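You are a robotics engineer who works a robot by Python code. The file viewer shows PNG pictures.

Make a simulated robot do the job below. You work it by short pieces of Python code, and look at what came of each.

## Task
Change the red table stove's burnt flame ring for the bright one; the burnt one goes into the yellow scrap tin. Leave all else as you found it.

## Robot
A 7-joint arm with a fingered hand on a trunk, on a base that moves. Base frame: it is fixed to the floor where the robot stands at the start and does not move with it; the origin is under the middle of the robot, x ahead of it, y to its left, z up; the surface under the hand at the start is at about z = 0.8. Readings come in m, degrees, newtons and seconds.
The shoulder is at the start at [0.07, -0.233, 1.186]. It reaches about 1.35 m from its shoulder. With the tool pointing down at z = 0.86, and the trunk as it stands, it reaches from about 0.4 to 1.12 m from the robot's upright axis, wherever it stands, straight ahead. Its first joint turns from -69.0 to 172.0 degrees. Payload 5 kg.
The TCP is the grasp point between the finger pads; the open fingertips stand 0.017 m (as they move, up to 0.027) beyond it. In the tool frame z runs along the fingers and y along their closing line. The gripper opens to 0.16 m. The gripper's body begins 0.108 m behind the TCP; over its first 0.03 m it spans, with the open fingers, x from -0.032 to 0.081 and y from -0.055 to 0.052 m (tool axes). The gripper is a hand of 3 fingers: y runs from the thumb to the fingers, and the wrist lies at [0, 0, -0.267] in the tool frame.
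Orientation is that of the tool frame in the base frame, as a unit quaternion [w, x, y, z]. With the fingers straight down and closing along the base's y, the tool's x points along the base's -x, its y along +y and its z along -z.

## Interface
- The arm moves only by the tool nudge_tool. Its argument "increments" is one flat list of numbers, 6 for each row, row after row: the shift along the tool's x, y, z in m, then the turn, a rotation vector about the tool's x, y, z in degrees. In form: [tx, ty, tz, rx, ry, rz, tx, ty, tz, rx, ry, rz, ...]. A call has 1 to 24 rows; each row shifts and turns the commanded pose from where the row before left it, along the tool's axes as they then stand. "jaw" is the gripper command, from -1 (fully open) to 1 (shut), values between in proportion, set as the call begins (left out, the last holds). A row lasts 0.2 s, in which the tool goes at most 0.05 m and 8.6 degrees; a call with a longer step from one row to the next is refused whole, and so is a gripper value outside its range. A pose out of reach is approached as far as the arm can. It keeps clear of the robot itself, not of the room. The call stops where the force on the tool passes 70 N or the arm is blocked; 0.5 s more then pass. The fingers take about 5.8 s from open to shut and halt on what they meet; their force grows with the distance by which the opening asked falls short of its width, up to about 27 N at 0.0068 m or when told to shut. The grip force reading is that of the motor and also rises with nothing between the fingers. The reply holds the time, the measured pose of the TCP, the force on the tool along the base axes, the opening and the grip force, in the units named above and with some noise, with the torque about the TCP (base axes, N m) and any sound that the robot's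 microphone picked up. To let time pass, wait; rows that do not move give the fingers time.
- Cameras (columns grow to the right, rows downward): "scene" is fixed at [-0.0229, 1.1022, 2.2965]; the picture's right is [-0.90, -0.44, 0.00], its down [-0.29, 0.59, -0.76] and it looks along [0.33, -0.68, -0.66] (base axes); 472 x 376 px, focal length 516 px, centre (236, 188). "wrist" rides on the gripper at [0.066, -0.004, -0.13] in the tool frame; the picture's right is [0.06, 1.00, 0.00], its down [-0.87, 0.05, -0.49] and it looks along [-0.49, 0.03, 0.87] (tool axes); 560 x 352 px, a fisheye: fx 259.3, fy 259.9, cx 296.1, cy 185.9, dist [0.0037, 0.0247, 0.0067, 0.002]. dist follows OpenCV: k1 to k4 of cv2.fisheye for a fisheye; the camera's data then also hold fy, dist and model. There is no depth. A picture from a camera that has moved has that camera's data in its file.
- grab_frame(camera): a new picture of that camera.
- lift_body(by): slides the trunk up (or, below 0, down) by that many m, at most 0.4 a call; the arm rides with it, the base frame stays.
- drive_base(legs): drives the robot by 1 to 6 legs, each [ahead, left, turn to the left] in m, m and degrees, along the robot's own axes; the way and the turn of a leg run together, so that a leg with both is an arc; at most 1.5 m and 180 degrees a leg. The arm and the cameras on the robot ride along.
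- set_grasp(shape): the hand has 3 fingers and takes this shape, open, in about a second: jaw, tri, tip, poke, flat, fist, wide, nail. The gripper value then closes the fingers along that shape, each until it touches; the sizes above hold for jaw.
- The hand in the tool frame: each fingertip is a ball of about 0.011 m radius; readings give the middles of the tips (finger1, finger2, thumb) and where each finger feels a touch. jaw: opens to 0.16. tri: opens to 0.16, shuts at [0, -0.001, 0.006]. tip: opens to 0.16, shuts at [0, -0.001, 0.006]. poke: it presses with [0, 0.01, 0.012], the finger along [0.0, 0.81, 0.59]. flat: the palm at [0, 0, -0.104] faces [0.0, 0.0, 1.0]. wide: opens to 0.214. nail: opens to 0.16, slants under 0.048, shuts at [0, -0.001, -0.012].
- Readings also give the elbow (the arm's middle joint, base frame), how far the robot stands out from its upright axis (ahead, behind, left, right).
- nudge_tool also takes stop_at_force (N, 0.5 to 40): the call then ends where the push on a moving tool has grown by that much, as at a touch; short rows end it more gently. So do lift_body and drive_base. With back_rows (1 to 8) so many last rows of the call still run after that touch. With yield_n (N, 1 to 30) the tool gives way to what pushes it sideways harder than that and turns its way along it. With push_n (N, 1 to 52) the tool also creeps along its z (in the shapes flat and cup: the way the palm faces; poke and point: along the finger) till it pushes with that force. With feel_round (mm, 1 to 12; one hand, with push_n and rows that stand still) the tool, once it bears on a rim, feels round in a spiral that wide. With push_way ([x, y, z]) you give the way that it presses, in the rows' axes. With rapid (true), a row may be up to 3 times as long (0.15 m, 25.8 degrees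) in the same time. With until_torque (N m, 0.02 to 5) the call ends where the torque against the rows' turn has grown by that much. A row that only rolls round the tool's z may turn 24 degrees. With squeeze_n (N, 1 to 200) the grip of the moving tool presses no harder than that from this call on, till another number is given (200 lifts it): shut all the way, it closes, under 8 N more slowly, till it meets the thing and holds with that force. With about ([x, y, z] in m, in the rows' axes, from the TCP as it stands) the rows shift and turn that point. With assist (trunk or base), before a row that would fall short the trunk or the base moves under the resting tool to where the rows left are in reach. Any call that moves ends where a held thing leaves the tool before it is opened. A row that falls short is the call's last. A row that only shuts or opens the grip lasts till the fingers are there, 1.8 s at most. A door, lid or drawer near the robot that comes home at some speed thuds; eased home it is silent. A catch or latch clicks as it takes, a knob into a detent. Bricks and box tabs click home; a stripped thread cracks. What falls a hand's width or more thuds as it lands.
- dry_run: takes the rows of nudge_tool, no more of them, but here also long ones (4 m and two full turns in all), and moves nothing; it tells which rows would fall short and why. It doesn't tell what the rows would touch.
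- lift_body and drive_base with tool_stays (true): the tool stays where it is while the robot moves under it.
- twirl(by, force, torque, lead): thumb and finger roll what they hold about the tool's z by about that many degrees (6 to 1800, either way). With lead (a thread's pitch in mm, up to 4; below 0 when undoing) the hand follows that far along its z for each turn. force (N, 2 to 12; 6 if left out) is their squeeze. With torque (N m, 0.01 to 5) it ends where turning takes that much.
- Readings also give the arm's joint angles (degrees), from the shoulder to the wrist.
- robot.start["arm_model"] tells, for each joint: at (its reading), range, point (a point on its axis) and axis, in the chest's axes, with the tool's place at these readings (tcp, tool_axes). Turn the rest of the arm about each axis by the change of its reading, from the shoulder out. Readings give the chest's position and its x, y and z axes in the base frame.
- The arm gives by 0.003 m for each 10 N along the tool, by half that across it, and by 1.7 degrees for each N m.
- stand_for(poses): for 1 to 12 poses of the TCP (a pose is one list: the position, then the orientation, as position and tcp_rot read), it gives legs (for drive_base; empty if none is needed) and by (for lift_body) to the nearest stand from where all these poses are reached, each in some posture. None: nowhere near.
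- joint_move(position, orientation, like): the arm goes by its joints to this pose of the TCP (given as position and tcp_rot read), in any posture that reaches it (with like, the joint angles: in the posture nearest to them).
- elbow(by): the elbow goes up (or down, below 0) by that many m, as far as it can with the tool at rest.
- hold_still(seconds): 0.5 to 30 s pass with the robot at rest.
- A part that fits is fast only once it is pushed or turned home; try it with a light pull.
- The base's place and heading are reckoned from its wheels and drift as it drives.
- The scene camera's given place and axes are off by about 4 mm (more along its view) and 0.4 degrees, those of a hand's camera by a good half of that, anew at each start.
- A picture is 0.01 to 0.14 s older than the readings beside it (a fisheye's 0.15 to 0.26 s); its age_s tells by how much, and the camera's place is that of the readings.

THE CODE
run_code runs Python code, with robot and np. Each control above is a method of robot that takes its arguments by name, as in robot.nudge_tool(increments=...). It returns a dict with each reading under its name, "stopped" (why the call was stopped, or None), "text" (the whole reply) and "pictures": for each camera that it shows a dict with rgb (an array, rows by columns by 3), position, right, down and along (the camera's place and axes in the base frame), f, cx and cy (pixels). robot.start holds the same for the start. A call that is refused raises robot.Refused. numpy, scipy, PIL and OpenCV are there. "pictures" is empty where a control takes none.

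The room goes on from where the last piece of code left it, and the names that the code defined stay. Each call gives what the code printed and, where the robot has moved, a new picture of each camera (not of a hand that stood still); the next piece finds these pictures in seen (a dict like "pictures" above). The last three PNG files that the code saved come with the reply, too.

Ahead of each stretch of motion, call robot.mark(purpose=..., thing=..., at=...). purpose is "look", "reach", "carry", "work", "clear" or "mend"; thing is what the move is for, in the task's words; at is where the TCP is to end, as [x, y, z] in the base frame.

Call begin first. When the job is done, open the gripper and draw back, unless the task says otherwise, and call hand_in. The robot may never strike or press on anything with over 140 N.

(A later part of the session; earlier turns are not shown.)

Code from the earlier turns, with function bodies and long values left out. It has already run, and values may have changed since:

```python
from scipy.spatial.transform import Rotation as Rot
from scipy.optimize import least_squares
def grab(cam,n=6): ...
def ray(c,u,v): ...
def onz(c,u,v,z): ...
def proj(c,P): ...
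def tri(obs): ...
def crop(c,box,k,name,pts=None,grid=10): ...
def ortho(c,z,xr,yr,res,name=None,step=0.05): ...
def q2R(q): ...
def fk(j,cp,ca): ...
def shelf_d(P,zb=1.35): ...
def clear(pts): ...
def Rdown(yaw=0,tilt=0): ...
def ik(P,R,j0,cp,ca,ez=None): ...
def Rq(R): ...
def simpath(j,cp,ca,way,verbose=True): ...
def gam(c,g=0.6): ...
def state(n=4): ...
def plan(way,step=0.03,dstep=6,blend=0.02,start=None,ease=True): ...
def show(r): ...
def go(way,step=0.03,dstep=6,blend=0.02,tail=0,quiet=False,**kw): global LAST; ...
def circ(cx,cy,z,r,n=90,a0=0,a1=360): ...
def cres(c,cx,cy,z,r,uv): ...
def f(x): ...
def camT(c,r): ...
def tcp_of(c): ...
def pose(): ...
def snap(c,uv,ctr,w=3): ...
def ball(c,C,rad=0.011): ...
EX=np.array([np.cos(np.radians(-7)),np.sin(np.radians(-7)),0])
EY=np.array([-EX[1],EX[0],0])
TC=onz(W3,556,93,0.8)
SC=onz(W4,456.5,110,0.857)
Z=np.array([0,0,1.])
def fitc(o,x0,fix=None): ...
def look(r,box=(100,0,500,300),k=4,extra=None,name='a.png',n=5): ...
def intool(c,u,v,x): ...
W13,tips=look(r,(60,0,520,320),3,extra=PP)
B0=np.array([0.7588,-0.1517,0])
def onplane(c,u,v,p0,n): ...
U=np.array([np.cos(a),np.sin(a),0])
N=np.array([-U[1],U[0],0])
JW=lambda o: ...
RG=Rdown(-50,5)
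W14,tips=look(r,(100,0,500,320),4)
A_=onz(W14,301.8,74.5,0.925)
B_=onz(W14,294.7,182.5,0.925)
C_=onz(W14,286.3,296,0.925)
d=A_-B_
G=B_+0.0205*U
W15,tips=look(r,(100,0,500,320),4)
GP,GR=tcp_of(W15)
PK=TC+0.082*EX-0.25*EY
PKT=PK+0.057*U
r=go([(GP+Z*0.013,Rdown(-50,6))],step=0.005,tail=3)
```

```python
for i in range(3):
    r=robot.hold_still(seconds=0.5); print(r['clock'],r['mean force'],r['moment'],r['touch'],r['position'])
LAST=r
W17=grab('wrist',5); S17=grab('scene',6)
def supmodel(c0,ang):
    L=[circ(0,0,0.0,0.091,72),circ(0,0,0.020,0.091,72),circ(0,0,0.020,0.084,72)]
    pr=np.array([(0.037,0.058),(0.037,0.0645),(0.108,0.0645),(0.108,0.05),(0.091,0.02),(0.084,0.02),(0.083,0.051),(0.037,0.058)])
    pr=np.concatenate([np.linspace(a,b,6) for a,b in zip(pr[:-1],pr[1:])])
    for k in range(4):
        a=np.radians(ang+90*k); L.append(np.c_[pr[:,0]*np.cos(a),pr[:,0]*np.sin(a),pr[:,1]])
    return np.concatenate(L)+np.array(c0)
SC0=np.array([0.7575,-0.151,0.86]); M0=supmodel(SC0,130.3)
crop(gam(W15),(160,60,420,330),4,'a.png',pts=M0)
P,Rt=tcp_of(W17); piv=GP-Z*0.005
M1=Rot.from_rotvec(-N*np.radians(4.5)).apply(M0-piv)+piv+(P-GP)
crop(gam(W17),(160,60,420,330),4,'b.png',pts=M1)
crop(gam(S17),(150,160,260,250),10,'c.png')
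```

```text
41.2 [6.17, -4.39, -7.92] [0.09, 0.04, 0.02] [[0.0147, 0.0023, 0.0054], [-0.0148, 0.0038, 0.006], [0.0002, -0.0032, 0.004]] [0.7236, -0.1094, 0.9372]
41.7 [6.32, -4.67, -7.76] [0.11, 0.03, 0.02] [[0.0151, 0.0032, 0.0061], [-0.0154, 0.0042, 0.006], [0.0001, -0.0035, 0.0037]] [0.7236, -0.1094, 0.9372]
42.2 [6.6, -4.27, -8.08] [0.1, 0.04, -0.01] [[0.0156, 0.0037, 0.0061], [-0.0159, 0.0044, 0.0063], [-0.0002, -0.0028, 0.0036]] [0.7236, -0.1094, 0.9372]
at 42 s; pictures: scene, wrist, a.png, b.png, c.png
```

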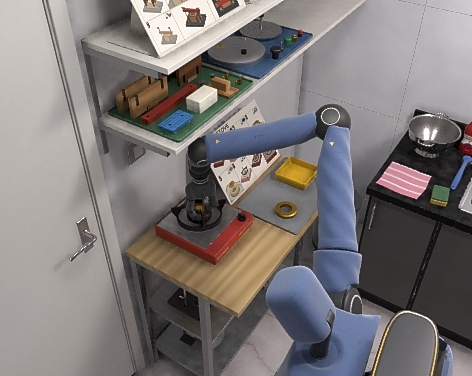

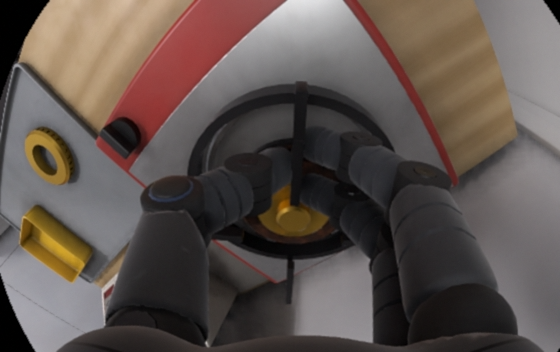

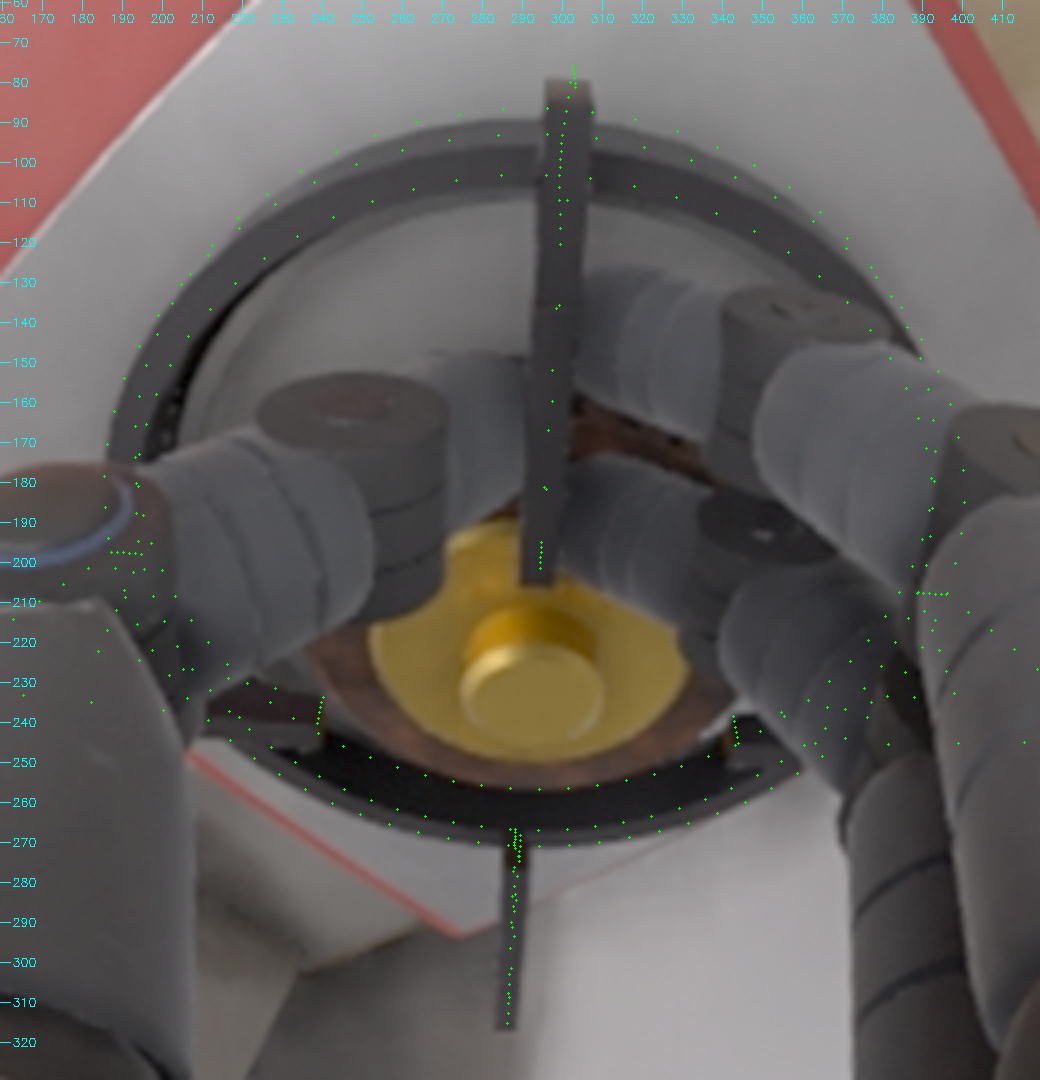

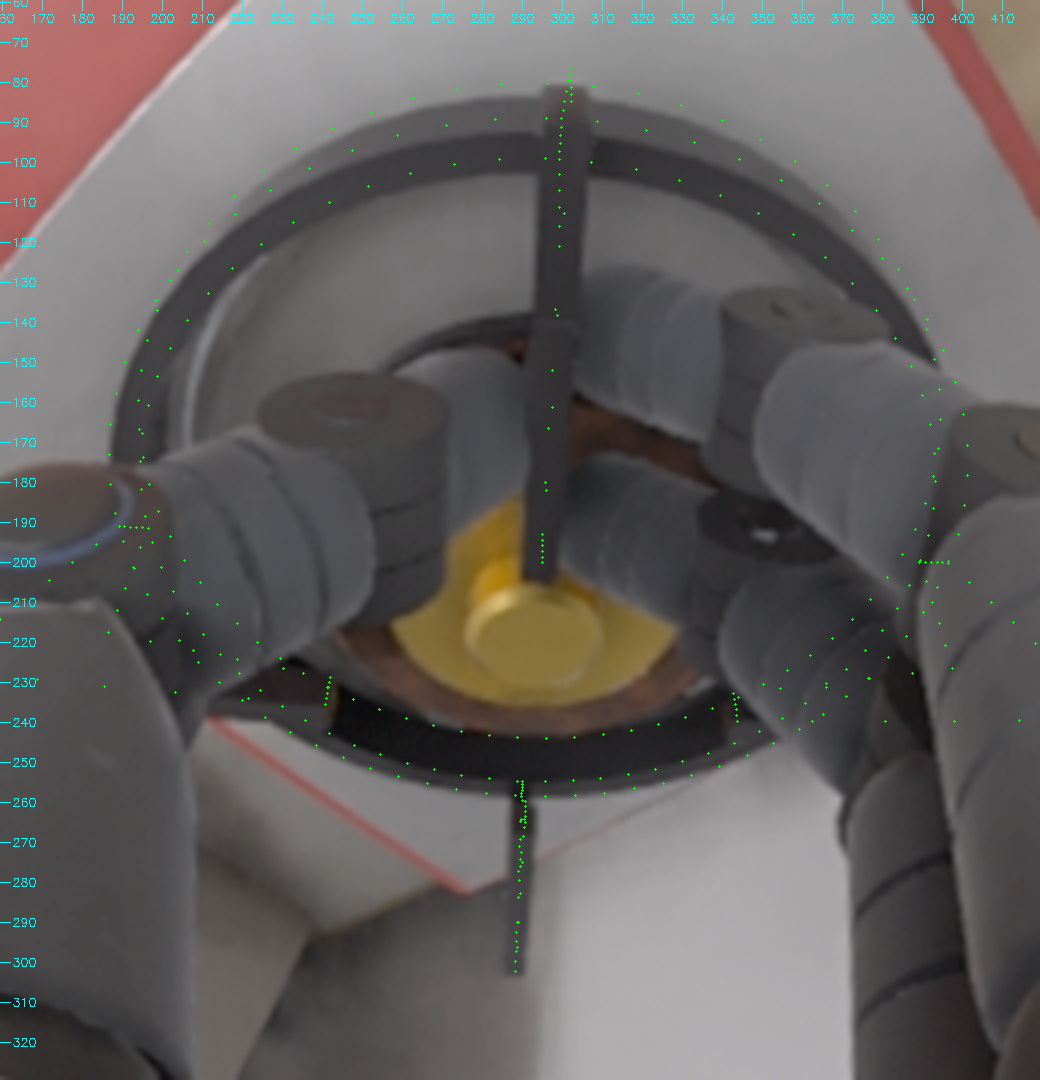

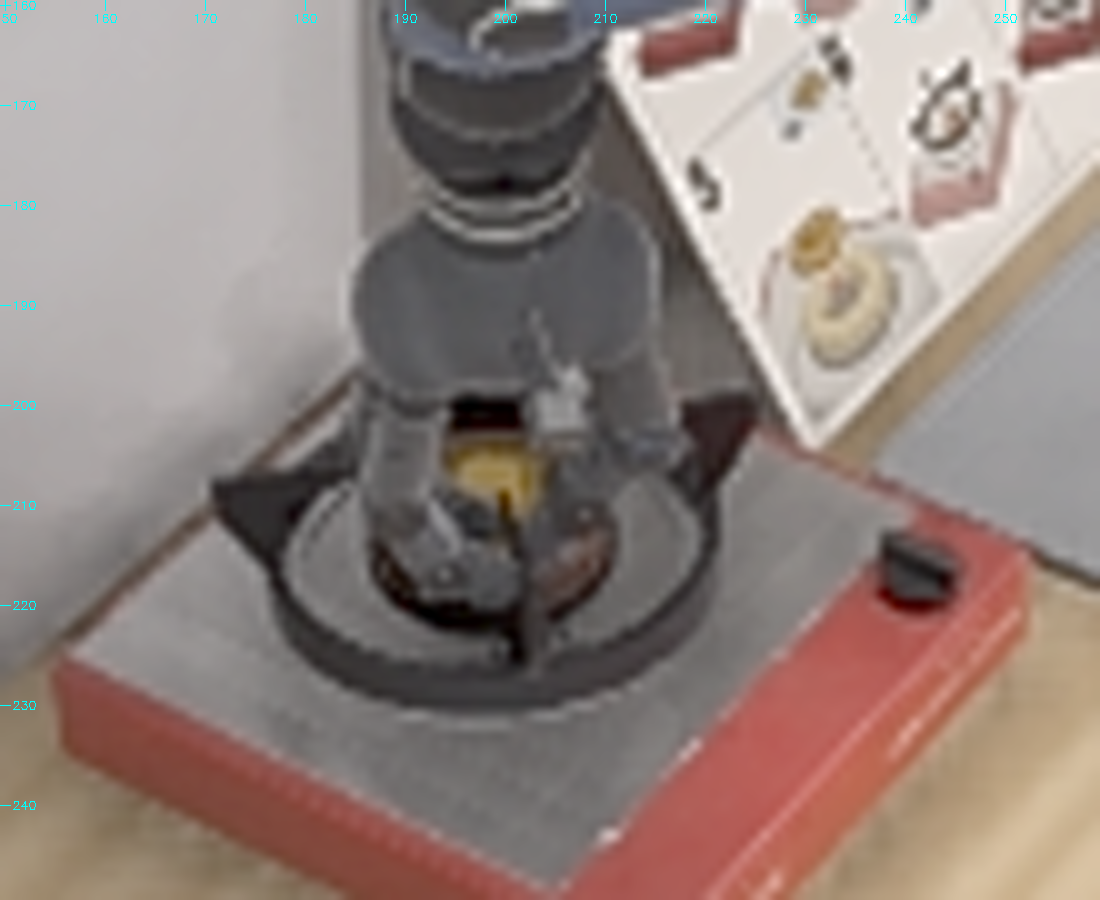

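```python
robot.mark(purpose="mend",thing="pan support",at=[float(v) for v in GP])
r=robot.nudge_tool(increments=[float(x) for x in plan([(GP,RG)],step=0.005,start=(GP+Z*0.013,Rdown(-50,6))).ravel()]); print(r['stopped'],r['position'],r['wrist_force'])
r=robot.nudge_tool(increments=[0]*6,jaw=JW(0.034)); LAST=r; show(r)
W18=grab('wrist',5); crop(gam(W18),(160,60,420,330),4,'a.png',pts=M0)
a=np.radians(40.3); U2=np.array([np.cos(a),np.sin(a),0]); N2=np.array([-U2[1],U2[0],0])
G2=np.array([SC0[0],SC0[1],0.926])+0.051*U2
PK=TC+0.086*EX-0.11*EY; PK[2]=0; print(PK,np.linalg.norm((SC-PK)[:2]))
simpath(r['joint angles'],r['chest position'],r['chest axes'],[('a',GP+Z*0.026,-50,8),('m',(GP+G2)/2+Z*0.035,-5,25),('b',G2+Z*0.035,40,45),('c',G2,40,45),('d',G2+Z*0.07,40,45),('f',PK+0.051*U2+Z*0.996,40,45),('g',PK+0.051*U2+Z*0.866,40,45)])
```

```text
None [0.7208, -0.1067, 0.9249] [0.3, 1.9, -1.7]
clock: 44.8
position: [0.7205, -0.1082, 0.9264]
tcp_rot: [0.039, 0.425, 0.904, -0.022]
wrist_force: [-0.8, 0.9, 0.1]
mean force: [0.17, 0.83, -0.8]
moment: [0.0, 0.01, -0.03]
opening: 0.034
grip_force: 0.1
shape: wide
fingertips: [[0.015, 0.0269, 0.0056], [-0.0144, 0.0269, 0.0057], [0.0, -0.0276, 0.0044]]
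joint angles: [-25.8, 128.9, 21.4, 108.6, -68.9, 23.7, 90.9]
elbow: [0.3025, -0.2189, 1.3966]
joints allow a turn about the tool's z of: [80.0, -270.0]
robot x, y, heading: [0.0389, 0.4401, 0.5]
chest position: [0.042, 0.4326, 1.086]
shelf {'elb': 0.253, 'fore': 0.008, 'ball': 0.022} stopped None
[0.5098 0.0224 0.    ] 0.09916994147904802
   a [-24. 129.  21. 109. -69.  22.  90.] 0.0 [ 0.29 -0.22  1.41] [ 0.67 -0.04  1.3 ] -0.004
   m [-15. 120.  16. 115. -58.   8.  47.] 0.0 [ 0.22 -0.27  1.36] [ 0.6  -0.09  1.28] 0.029
   b [ -7. 103.  10. 105. -43.  25.  -7.] 0.0 [ 0.17 -0.34  1.21] [ 0.58 -0.25  1.21] 0.093
   c [ -8. 101.   9. 106. -41.  23.  -8.] 0.0 [ 0.17 -0.34  1.19] [ 0.58 -0.25  1.18] 0.125
   d [ -5. 104.  11. 105. -44.  27.  -5.] 0.0 [ 0.17 -0.34  1.23] [ 0.58 -0.24  1.25] 0.061
   f [ 45. 118. -34. 144. -35.  17.  15.] 0.0 [-0.03 -0.3   1.28] [ 0.33 -0.09  1.24] 0.076
   g [ 11. 129. -40. 144.   0.   5.   2.] 5.4 [ 0.08 -0.25  1.42] [ 0.35 -0.11  1.12] 0.278
at 45 s; pictures: scene, wrist, a.png
```

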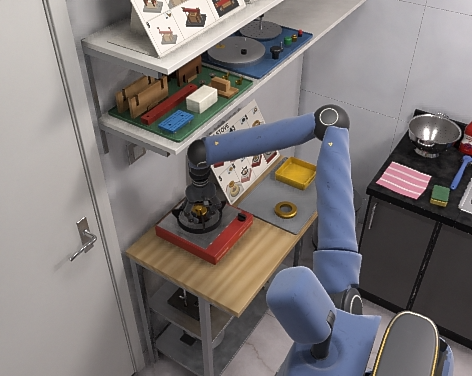

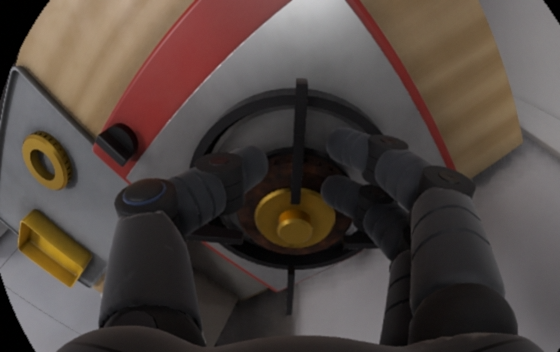

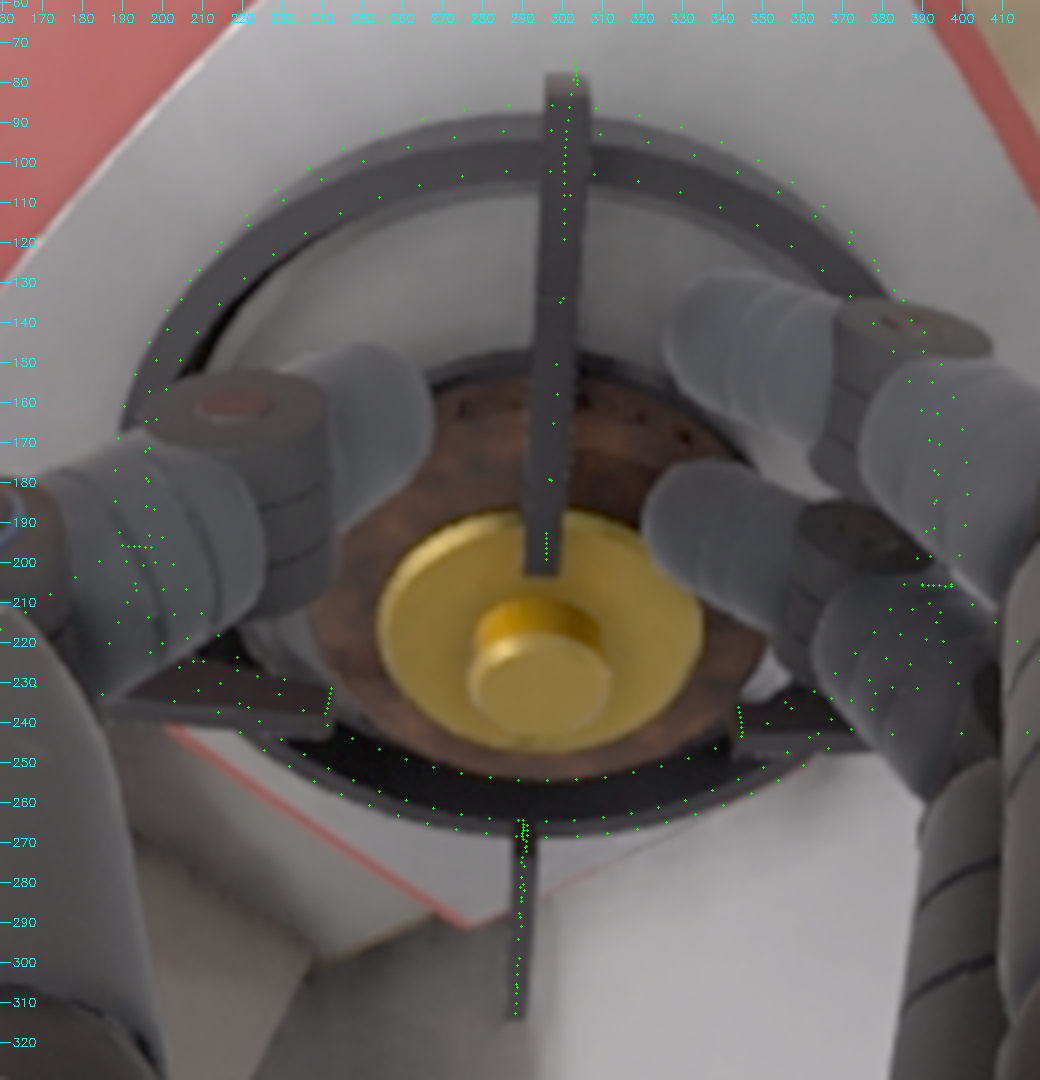

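```python
PK=TC+0.082*EX-0.24*EY; PK[2]=0
RG2=Rdown(40.3,45)
simpath(r['joint angles'],r['chest position'],r['chest axes'],[('a',GP+Z*0.026,-50,8),('m',(GP+G2)/2+Z*0.035,-5,25),('b',G2+Z*0.035,40,45),('f',PK+0.051*U2+Z*0.996,40,45),('g',PK+0.051*U2+Z*0.866,40,45)])
way=[(GP+Z*0.028,Rdown(-50,10)),(G2+Z*0.036,RG2)]
rows=plan(way,step=0.02,dstep=7,blend=0.012); print(len(rows)); print(robot.dry_run(increments=[float(x) for x in rows.ravel()])['text'])
P,Rt=pose(); ft=np.array(r['fingertips']); j=np.array(r['joint angles'])
for w in rows:
    P=P+Rt.apply(w[:3]); Rt=Rt*Rot.from_rotvec(w[3:],degrees=True); j,e=ik(P,Rt,j,r['chest position'],r['chest axes'])
    print(P,round((P+Rt.apply(ft))[:,2].min()-0.012,4),Rt.apply([0,0,1]).round(2),clear(fk(j,r['chest position'],r['chest axes'])[0]))
```

```text
a [-24. 129.  21. 109. -69.  22.  90.] 0.0 [ 0.29 -0.22  1.41] [ 0.67 -0.04  1.3 ] -0.004
   m [-15. 120.  16. 115. -58.   8.  47.] 0.0 [ 0.22 -0.27  1.36] [ 0.6  -0.09  1.28] 0.029
   b [ -7. 103.  10. 105. -43.  25.  -7.] 0.0 [ 0.17 -0.34  1.21] [ 0.58 -0.25  1.21] 0.093
   f [ 46. 128. -48. 134. -26.  30.   1.] 0.0 [-0.1  -0.25  1.33] [ 0.31 -0.2   1.24] 0.105
   g [ 44. 122. -62. 135. -20.  19.  -9.] 0.0 [-0.06 -0.29  1.29] [ 0.32 -0.21  1.12] 0.293
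17
every row is in reach
fingertips at the last pose, as now bent (base frame): [[0.774, -0.101, 0.946], [0.791, -0.087, 0.967], [0.817, -0.136, 0.957]]
[ 0.7213 -0.109   0.9348] 0.9153 [ 0.07 -0.09 -0.99] {'elb': 0.256, 'fore': 0.007, 'ball': 0.02}
[ 0.7227 -0.1089  0.9503] 0.9303 [ 0.12 -0.13 -0.98] {'elb': 0.267, 'fore': -0.0, 'ball': 0.008}
[ 0.7276 -0.1095  0.9528] 0.9331 [ 0.18 -0.12 -0.98] {'elb': 0.28, 'fore': 0.003, 'ball': 0.007}
[ 0.7327 -0.1101  0.9535] 0.9341 [ 0.23 -0.1  -0.97] {'elb': 0.292, 'fore': 0.009, 'ball': 0.009}
[ 0.7378 -0.1107  0.9542] 0.9349 [ 0.29 -0.08 -0.95] {'elb': 0.305, 'fore': 0.014, 'ball': 0.014}
[ 0.7429 -0.1114  0.9549] 0.9355 [ 0.34 -0.05 -0.94] {'elb': 0.317, 'fore': 0.02, 'ball': 0.02}
[ 0.748  -0.112   0.9555] 0.936 [ 0.38 -0.01 -0.92] {'elb': 0.328, 'fore': 0.028, 'ball': 0.028}
[ 0.7531 -0.1126  0.9562] 0.9364 [ 0.42  0.03 -0.91] {'elb': 0.34, 'fore': 0.036, 'ball': 0.036}
[ 0.7582 -0.1133  0.9569] 0.9367 [ 0.46  0.07 -0.88] {'elb': 0.351, 'fore': 0.044, 'ball': 0.044}
[ 0.7633 -0.1139  0.9576] 0.9369 [ 0.49  0.12 -0.86] {'elb': 0.362, 'fore': 0.052, 'ball': 0.052}
[ 0.7684 -0.1145  0.9583] 0.9369 [ 0.52  0.16 -0.84] {'elb': 0.373, 'fore': 0.059, 'ball': 0.059}
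[ 0.7735 -0.1152  0.9589] 0.9368 [ 0.54  0.22 -0.82] {'elb': 0.382, 'fore': 0.066, 'ball': 0.066}
[ 0.7786 -0.1158  0.9596] 0.9366 [ 0.55  0.27 -0.79] {'elb': 0.39, 'fore': 0.073, 'ball': 0.073}
[ 0.7837 -0.1164  0.9603] 0.9364 [ 0.55  0.32 -0.77] {'elb': 0.396, 'fore': 0.078, 'ball': 0.078}
[ 0.7888 -0.1171  0.961 ] 0.936 [ 0.55  0.38 -0.74] {'elb': 0.399, 'fore': 0.084, 'ball': 0.084}
[ 0.7938 -0.1177  0.9617] 0.9356 [ 0.55  0.43 -0.72] {'elb': 0.398, 'fore': 0.089, 'ball': 0.089}
[ 0.7964 -0.118   0.962 ] 0.9354 [ 0.54  0.46 -0.71] {'elb': 0.397, 'fore': 0.091, 'ball': 0.091}
at 45 s; pictures: scene, wrist
```

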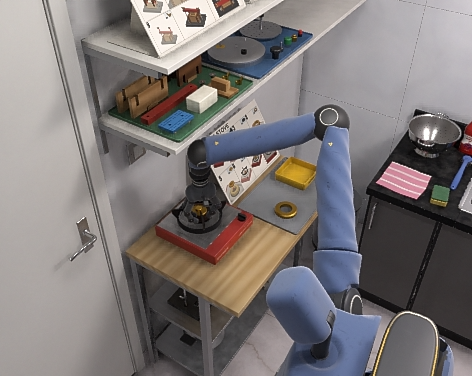

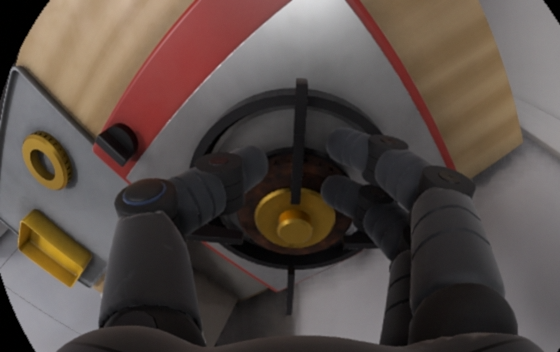

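```python
robot.mark(purpose="reach",thing="pan support",at=[float(v) for v in G2])
r=go([(GP+Z*0.029,Rdown(-50,10)),(G2+Z*0.034,RG2)],step=0.02,dstep=7,blend=0.012)
W19,tips=look(r,(100,0,500,320),4,extra=M0)
crop(gam(grab('scene',4)),(150,130,290,250),8,'b.png')
```

```text
clock: 49.2
position: [0.7955, -0.117, 0.9596]
tcp_rot: [0.359, -0.315, 0.868, 0.133]
wrist_force: [1.3, -0.2, 0.4]
moment: [0.03, 0.01, 0.01]
opening: 0.0339
grip_force: 0.0
shape: wide
fingertips: [[0.015, 0.0269, 0.0056], [-0.0144, 0.0269, 0.0057], [0.0001, -0.028, 0.0044]]
joint angles: [-7.1, 102.4, 11.1, 106.4, -44.1, 23.8, -5.9]
elbow: [0.1662, -0.3416, 1.2073]
joints allow a turn about the tool's z of: [180.0, -180.0]
robot x, y, heading: [0.0389, 0.4402, 0.5]
chest position: [0.0417, 0.4305, 1.0857]
shelf {'elb': 0.397, 'fore': 0.09, 'ball': 0.09} stopped None
tcp [ 0.7963 -0.1176  0.9592] [ 15.67 -43.08  37.74]
[[ 0.774  -0.1012  0.9447]
 [ 0.79   -0.0878  0.9654]
 [ 0.8166 -0.1371  0.956 ]]
at 49 s; pictures: scene, wrist, a.png, b.png
```

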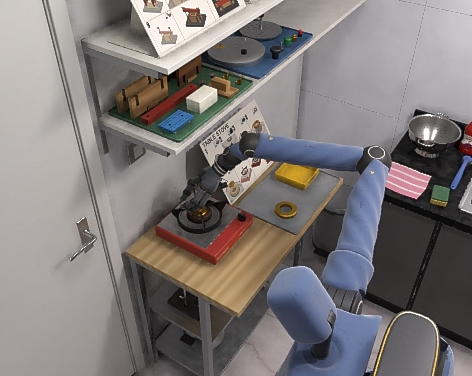

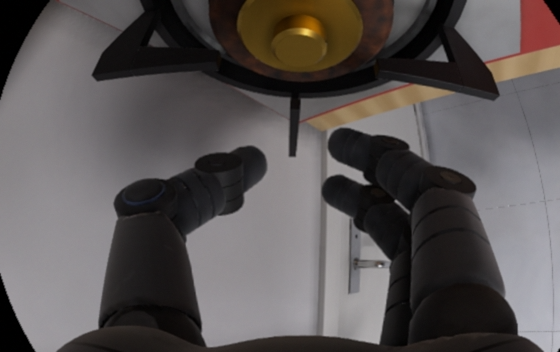

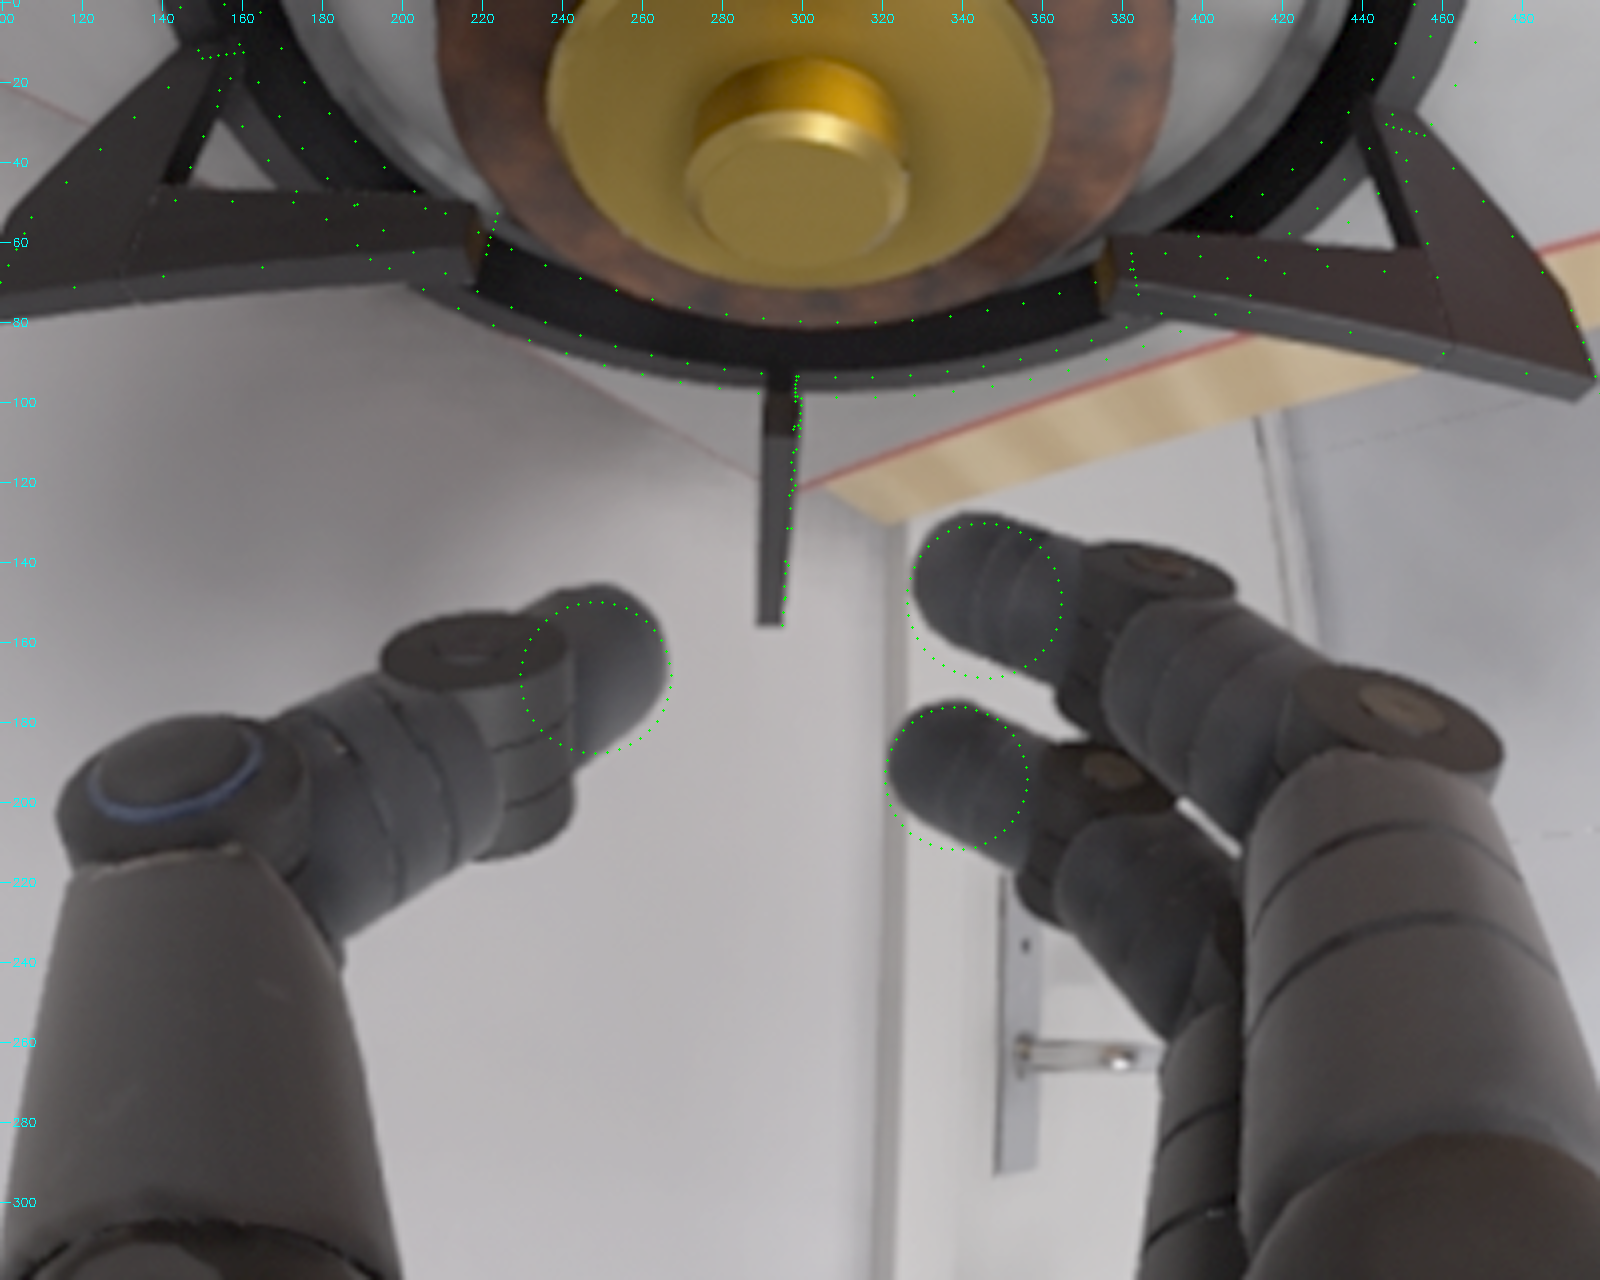

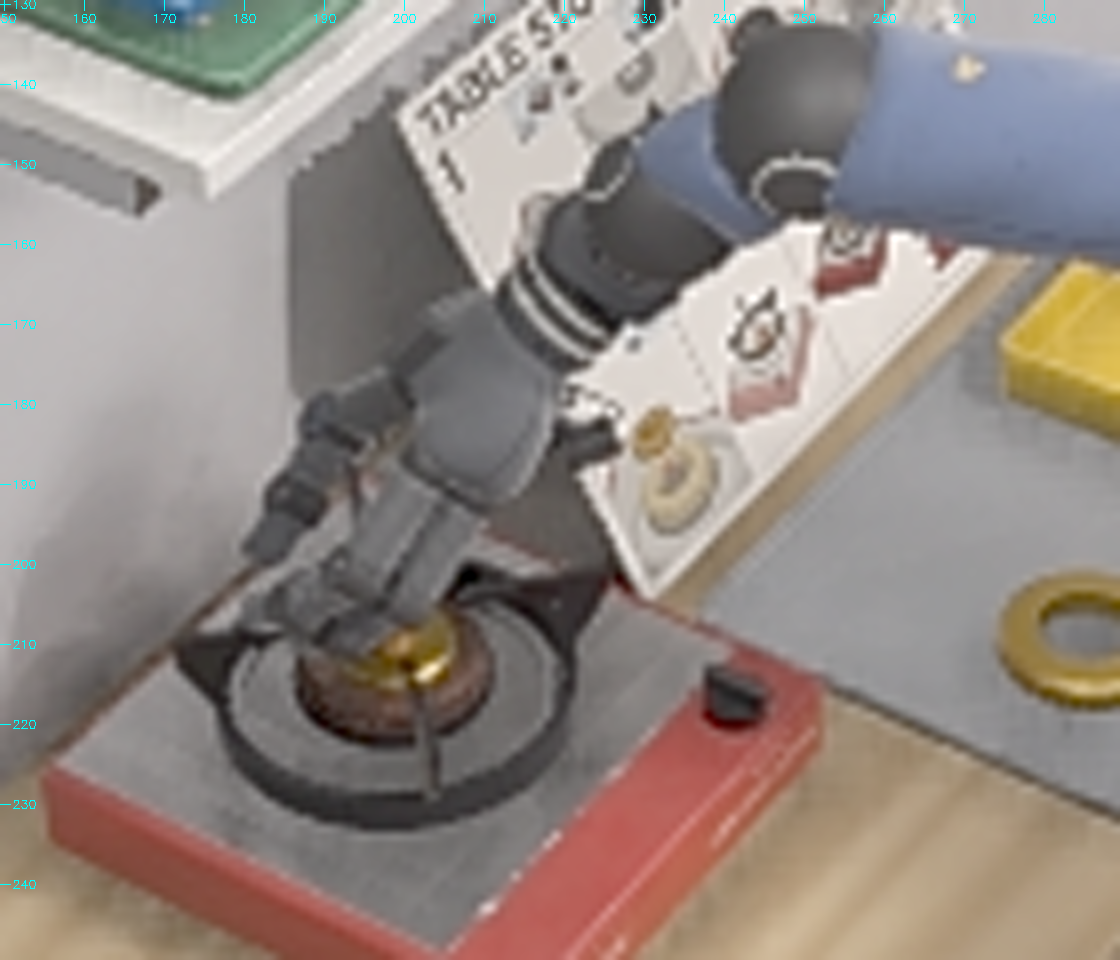

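```python
A_=onz(W19,292,156,0.925); B_=onz(W19,294.5,108.3,0.925); print(A_,B_,(B_-SC0)@U2,(B_-SC0)@N2,(A_-SC0)@U2,(A_-SC0)@N2)
print(tri([(W19,294.5,108.3),(W18,343,245)]))
G2=np.array([SC0[0],SC0[1],0.9262])+0.0525*U2-0.0018*N2
r=go([(G2,RG2)],step=0.008,stop_at_force=5,jaw=JW(0.022))
W20,tips=look(r,(180,60,420,260),6,extra=M0)
```

```text
[ 0.841  -0.0836  0.925 ] [ 0.7869 -0.1297  0.925 ] 0.036225252163223 -0.0027910592307622516 0.10729712075065309 -0.002625691479568004
(array([ 0.7866, -0.1297,  0.9248]), [array([ 0.4, -0.6]), array([0.2, 0.5])])
clock: 51.1
position: [0.7988, -0.1168, 0.9235]
tcp_rot: [0.362, -0.317, 0.866, 0.134]
wrist_force: [1.0, -0.2, -0.1]
moment: [0.03, 0.0, 0.0]
opening: 0.0218
grip_force: 0.0
shape: wide
fingertips: [[0.0148, 0.0214, 0.0065], [-0.0141, 0.0208, 0.0052], [0.0001, -0.0228, 0.0054]]
joint angles: [-9.3, 101.2, 10.2, 106.4, -41.6, 22.6, -7.5]
elbow: [0.1702, -0.3444, 1.1916]
joints allow a turn about the tool's z of: [180.0, -180.0]
robot x, y, heading: [0.0389, 0.4402, 0.5]
chest position: [0.0417, 0.4304, 1.0857]
shelf {'elb': 0.399, 'fore': 0.122, 'ball': 0.122} stopped None
tcp [ 0.7996 -0.1174  0.9256] [ 16.19 -43.49  38.22]
[[ 0.7813 -0.1048  0.9106]
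 [ 0.7965 -0.0927  0.9321]
 [ 0.8173 -0.1322  0.9217]]
at 51 s; pictures: scene, wrist, a.png
```

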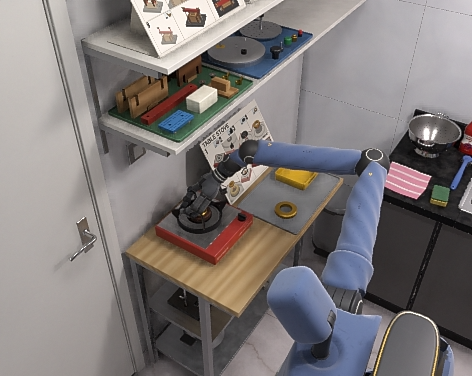

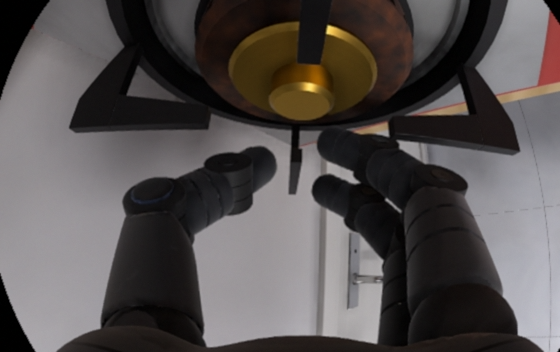

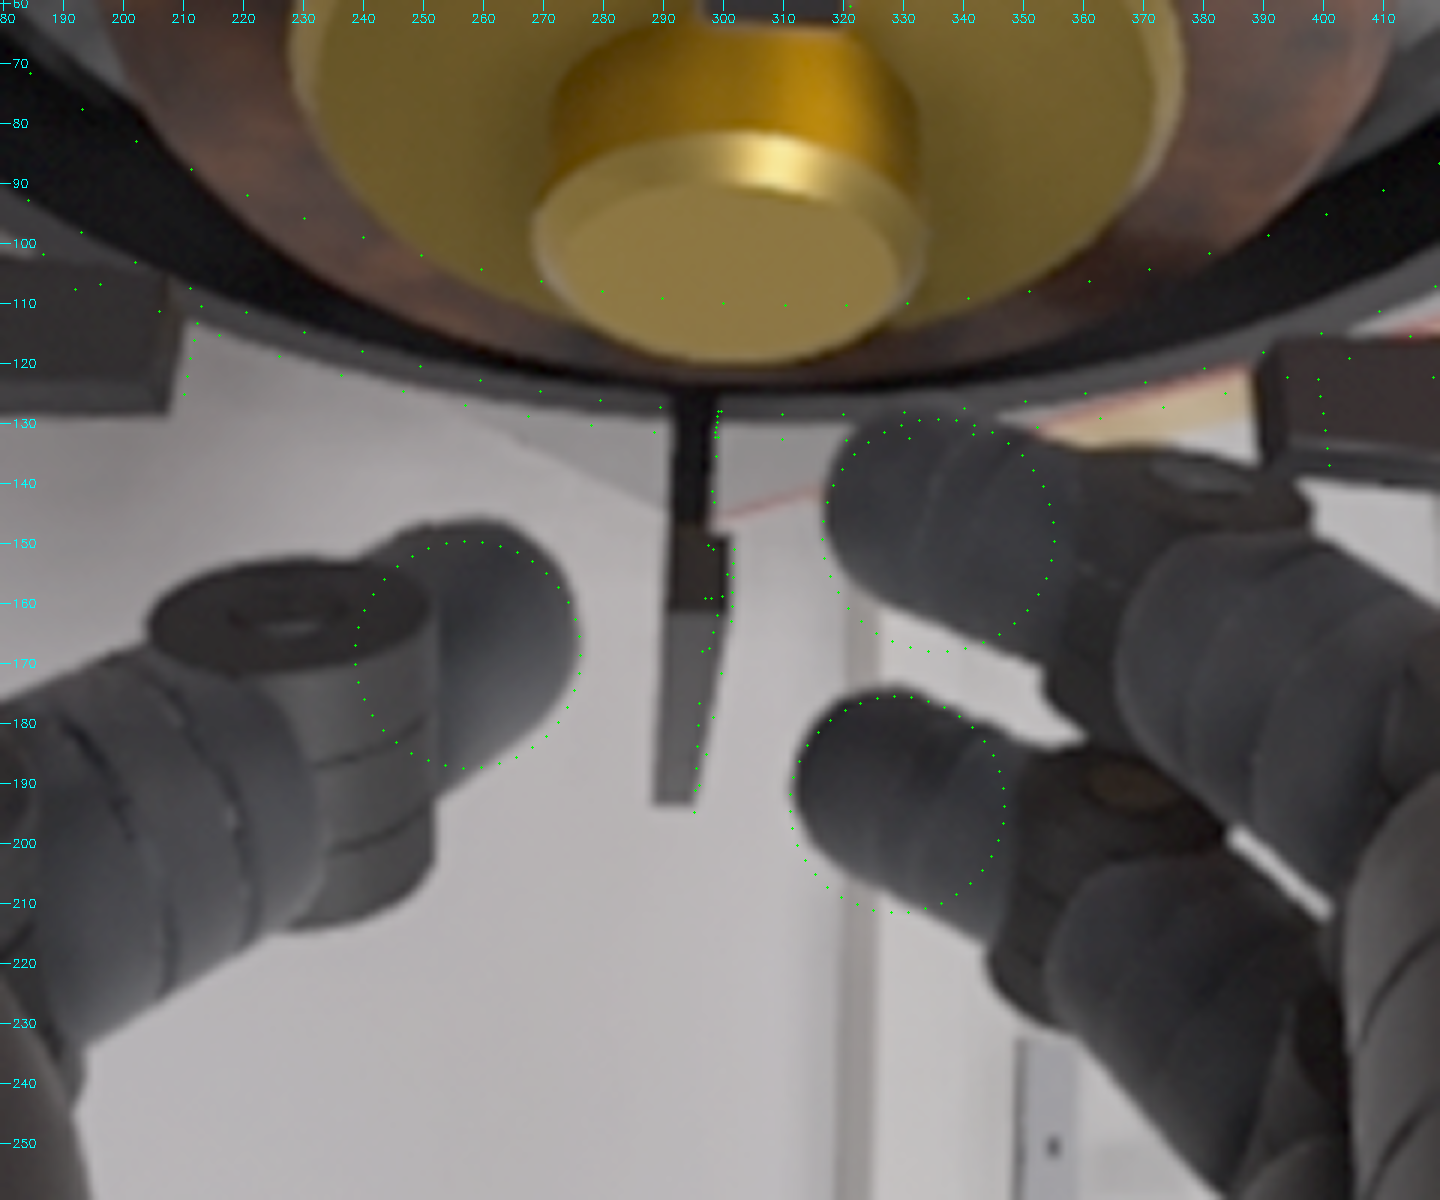

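```python
r=robot.nudge_tool(increments=[0]*12,jaw=1); LAST=r; show(r)
W21,tips=look(r,(60,0,540,260),3); GP2,GR2=tcp_of(W21)
PKT=PK+0.0525*U2
robot.mark(purpose="carry",thing="pan support",at=[float(PKT[0]),float(PKT[1]),0.866])
r=go([(GP2+Z*0.012,RG2)],step=0.005,tail=3)
W22,tips=look(r,(60,0,540,260),3,name='b.png')
```

```text
clock: 52.8
position: [0.799, -0.1172, 0.9232]
tcp_rot: [0.363, -0.319, 0.865, 0.135]
wrist_force: [1.5, 0.2, 0.0]
mean force: [0.57, -0.04, 0.3]
moment: [0.01, -0.1, 0.08]
opening: 0.0012
grip_force: 26.4
shape: wide
fingertips: [[0.0156, 0.0053, 0.004], [-0.0156, 0.01, 0.0066], [0.0001, -0.0121, 0.0042]]
touch: [[0.0115, 0.004, 0.0017], [-0.012, 0.0028, 0.0082], [0.0, -0.003, 0.0036]]
joint angles: [-9.1, 101.0, 10.1, 106.4, -41.7, 22.6, -7.8]
elbow: [0.1661, -0.342, 1.1931]
joints allow a turn about the tool's z of: [180.0, -180.0]
robot x, y, heading: [0.0389, 0.4402, 0.5]
chest position: [0.0419, 0.4304, 1.0857]
shelf {'elb': 0.4, 'fore': 0.123, 'ball': 0.123} stopped None
tcp [ 0.7982 -0.1178  0.9251] [ 16.15 -43.64  38.3 ]
[[ 0.7886 -0.119   0.9112]
 [ 0.8035 -0.1     0.9317]
 [ 0.8082 -0.1251  0.9221]]
clock: 54.3
position: [0.8007, -0.118, 0.9361]
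tcp_rot: [0.36, -0.319, 0.867, 0.131]
wrist_force: [-0.4, -0.3, -5.6]
mean force: [0.02, -0.77, -5.67]
moment: [0.05, -0.2, 0.03]
opening: 0.0011
grip_force: 27.4
shape: wide
fingertips: [[0.0152, 0.007, 0.0056], [-0.0149, 0.0086, 0.0057], [0.0, -0.0109, 0.0044]]
touch: [[0.0104, 0.0047, 0.0002], [-0.0129, 0.0034, 0.0085], [0.0002, -0.0038, 0.0047]]
joint angles: [-8.9, 102.1, 10.5, 106.5, -42.2, 22.8, -6.9]
elbow: [0.1676, -0.342, 1.201]
joints allow a turn about the tool's z of: [180.0, -180.0]
robot x, y, heading: [0.0389, 0.4402, 0.5]
chest position: [0.0421, 0.4301, 1.0857]
shelf {'elb': 0.395, 'fore': 0.111, 'ball': 0.111} stopped None
tcp [ 0.8    -0.1173  0.9367] [ 15.61 -43.22  38.11]
[[ 0.7904 -0.1164  0.922 ]
 [ 0.8056 -0.1013  0.9432]
 [ 0.8094 -0.1236  0.9337]]
at 54 s; pictures: scene, wrist, a.png, b.png
```

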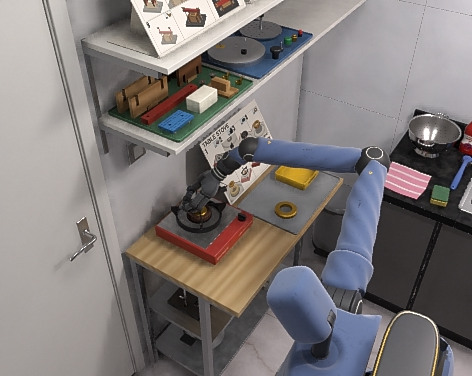

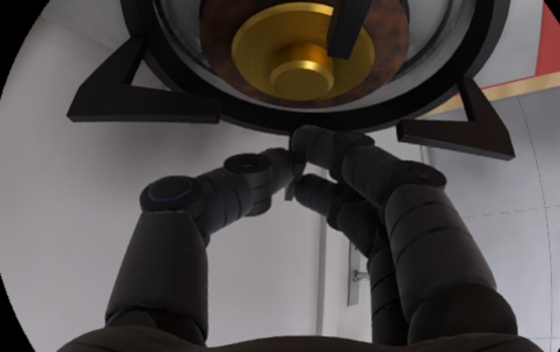

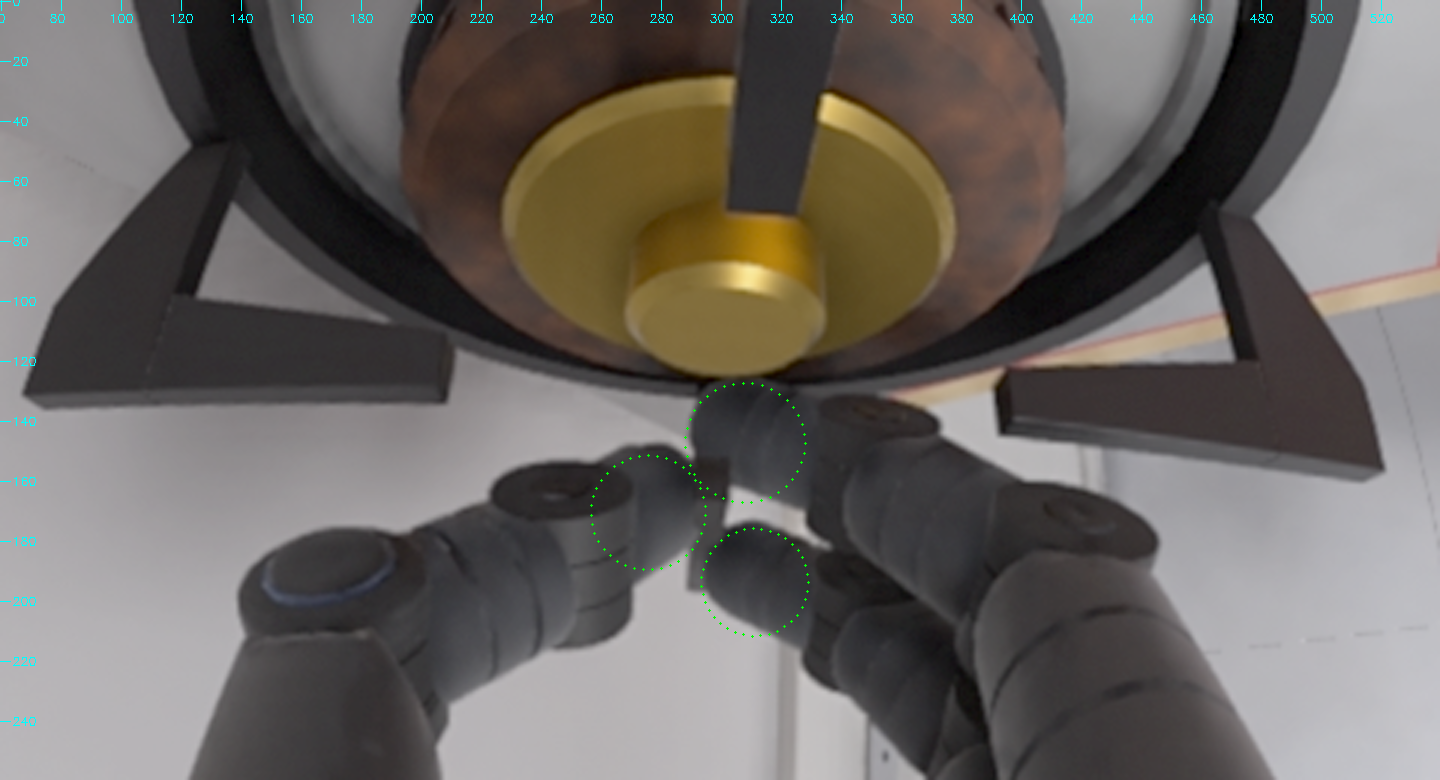

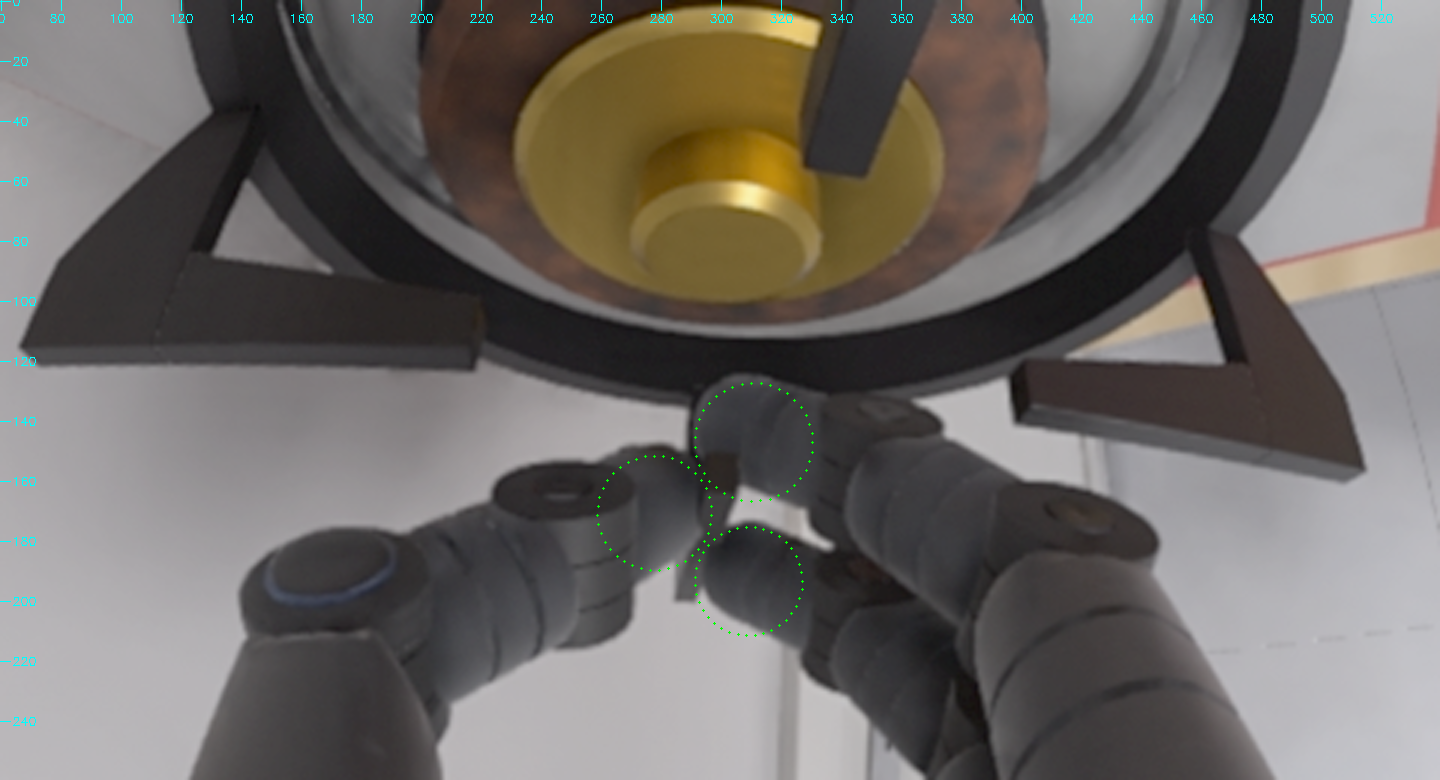

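```python
# support frame: x along the held prong, z up, origin at ring bottom centre
h=0.003; ri=0.0365; ro_=0.1075; zt=0.0648
KP={'Lin_tn':(-h,-ri,zt),'Lin_tf':(h,-ri,zt),'Lin_bn':(-h,-ri,0.058),'Lout_tn':(-h,-ro_,zt),'Lout_tf':(h,-ro_,zt),'Lpost':(-h,-0.083,0.0512),
    'Rin_tn':(-h,ri,zt),'Rin_tf':(h,ri,zt),'Rin_bn':(-h,ri,0.058),'Rout_tn':(-h,ro_,zt),'Rout_tf':(h,ro_,zt),'Rpost':(-h,0.083,0.0512),
    'Nl':(-ri,-h,zt),'Nr':(-ri,h,zt),'Fl':(ro_,-h,zt)}
def fitsup(c,d,x0=60,k=3,init=None):
    X=np.array([KP[n] for n in d]); uv=np.array([(x0+a/k-.5,b/k-.5) for a,b in d.values()])
    P,Rt=tcp_of(c)
    g=lambda x:(proj(c,Rot.from_euler('ZYX',x[3:],degrees=True).apply(X)+x[:3])-uv).ravel()
    q=least_squares(g,[*(P-0.0525*U2-Z*0.066),40,0,0],x_scale=[.001]*3+[1]*3); print('sup',q.x[:3],'yaw pitch roll',q.x[3:].round(1),'rms',np.std(q.fun).round(2))
    Rs=Rot.from_euler('ZYX',q.x[3:],degrees=True); bot=Rs.apply(circ(0,0,0,0.091))+q.x[:3]; i=bot[:,2].argmin(); print('lowest',bot[i],'highest',bot[:,2].max())
    return q.x[:3],Rs
fitsup(W21,{'Lin_tn':(447,385),'Lin_tf':(446,401),'Lin_bn':(447,334),'Lout_tn':(23,394),'Lout_tf':(44,408),'Lpost':(174,294),'Rin_tn':(1012,417),'Rin_tf':(998,434),'Rin_bn':(1010,369),'Rout_tn':(1386,469),'Rout_tf':(1365,479),'Rpost':(1259,361),'Nl':(726,210),'Nr':(796,215),'Fl':(687,590)})
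sp,sR=fitsup(W22,{'Lin_tn':(477,346),'Lin_tf':(475,369),'Lin_bn':(478,298),'Lout_tn':(19,347),'Lout_tf':(40,365),'Lpost':(188,253),'Rin_tn':(1026,403),'Rin_tf':(1013,423),'Rin_bn':(1025,360),'Rout_tn':(1366,469),'Rout_tf':(1345,481),'Rpost':(1248,365),'Nl':(805,167),'Nr':(866,179),'Fl':(675,601)})
crop(gam(grab('scene',5)),(150,160,260,250),10,'a.png')
```

```text
sup [ 0.758  -0.1525  0.8604] yaw pitch roll [40.2  0.4 -0.3] rms 1.38
lowest [ 0.7852 -0.0656  0.8597] highest 0.8612115018830366
sup [ 0.7598 -0.1469  0.8691] yaw pitch roll [35.9 -2.5 -0.3] rms 1.26
lowest [ 0.681  -0.1921  0.8651] highest 0.8731545785068335
at 54 s; pictures: a.png
```

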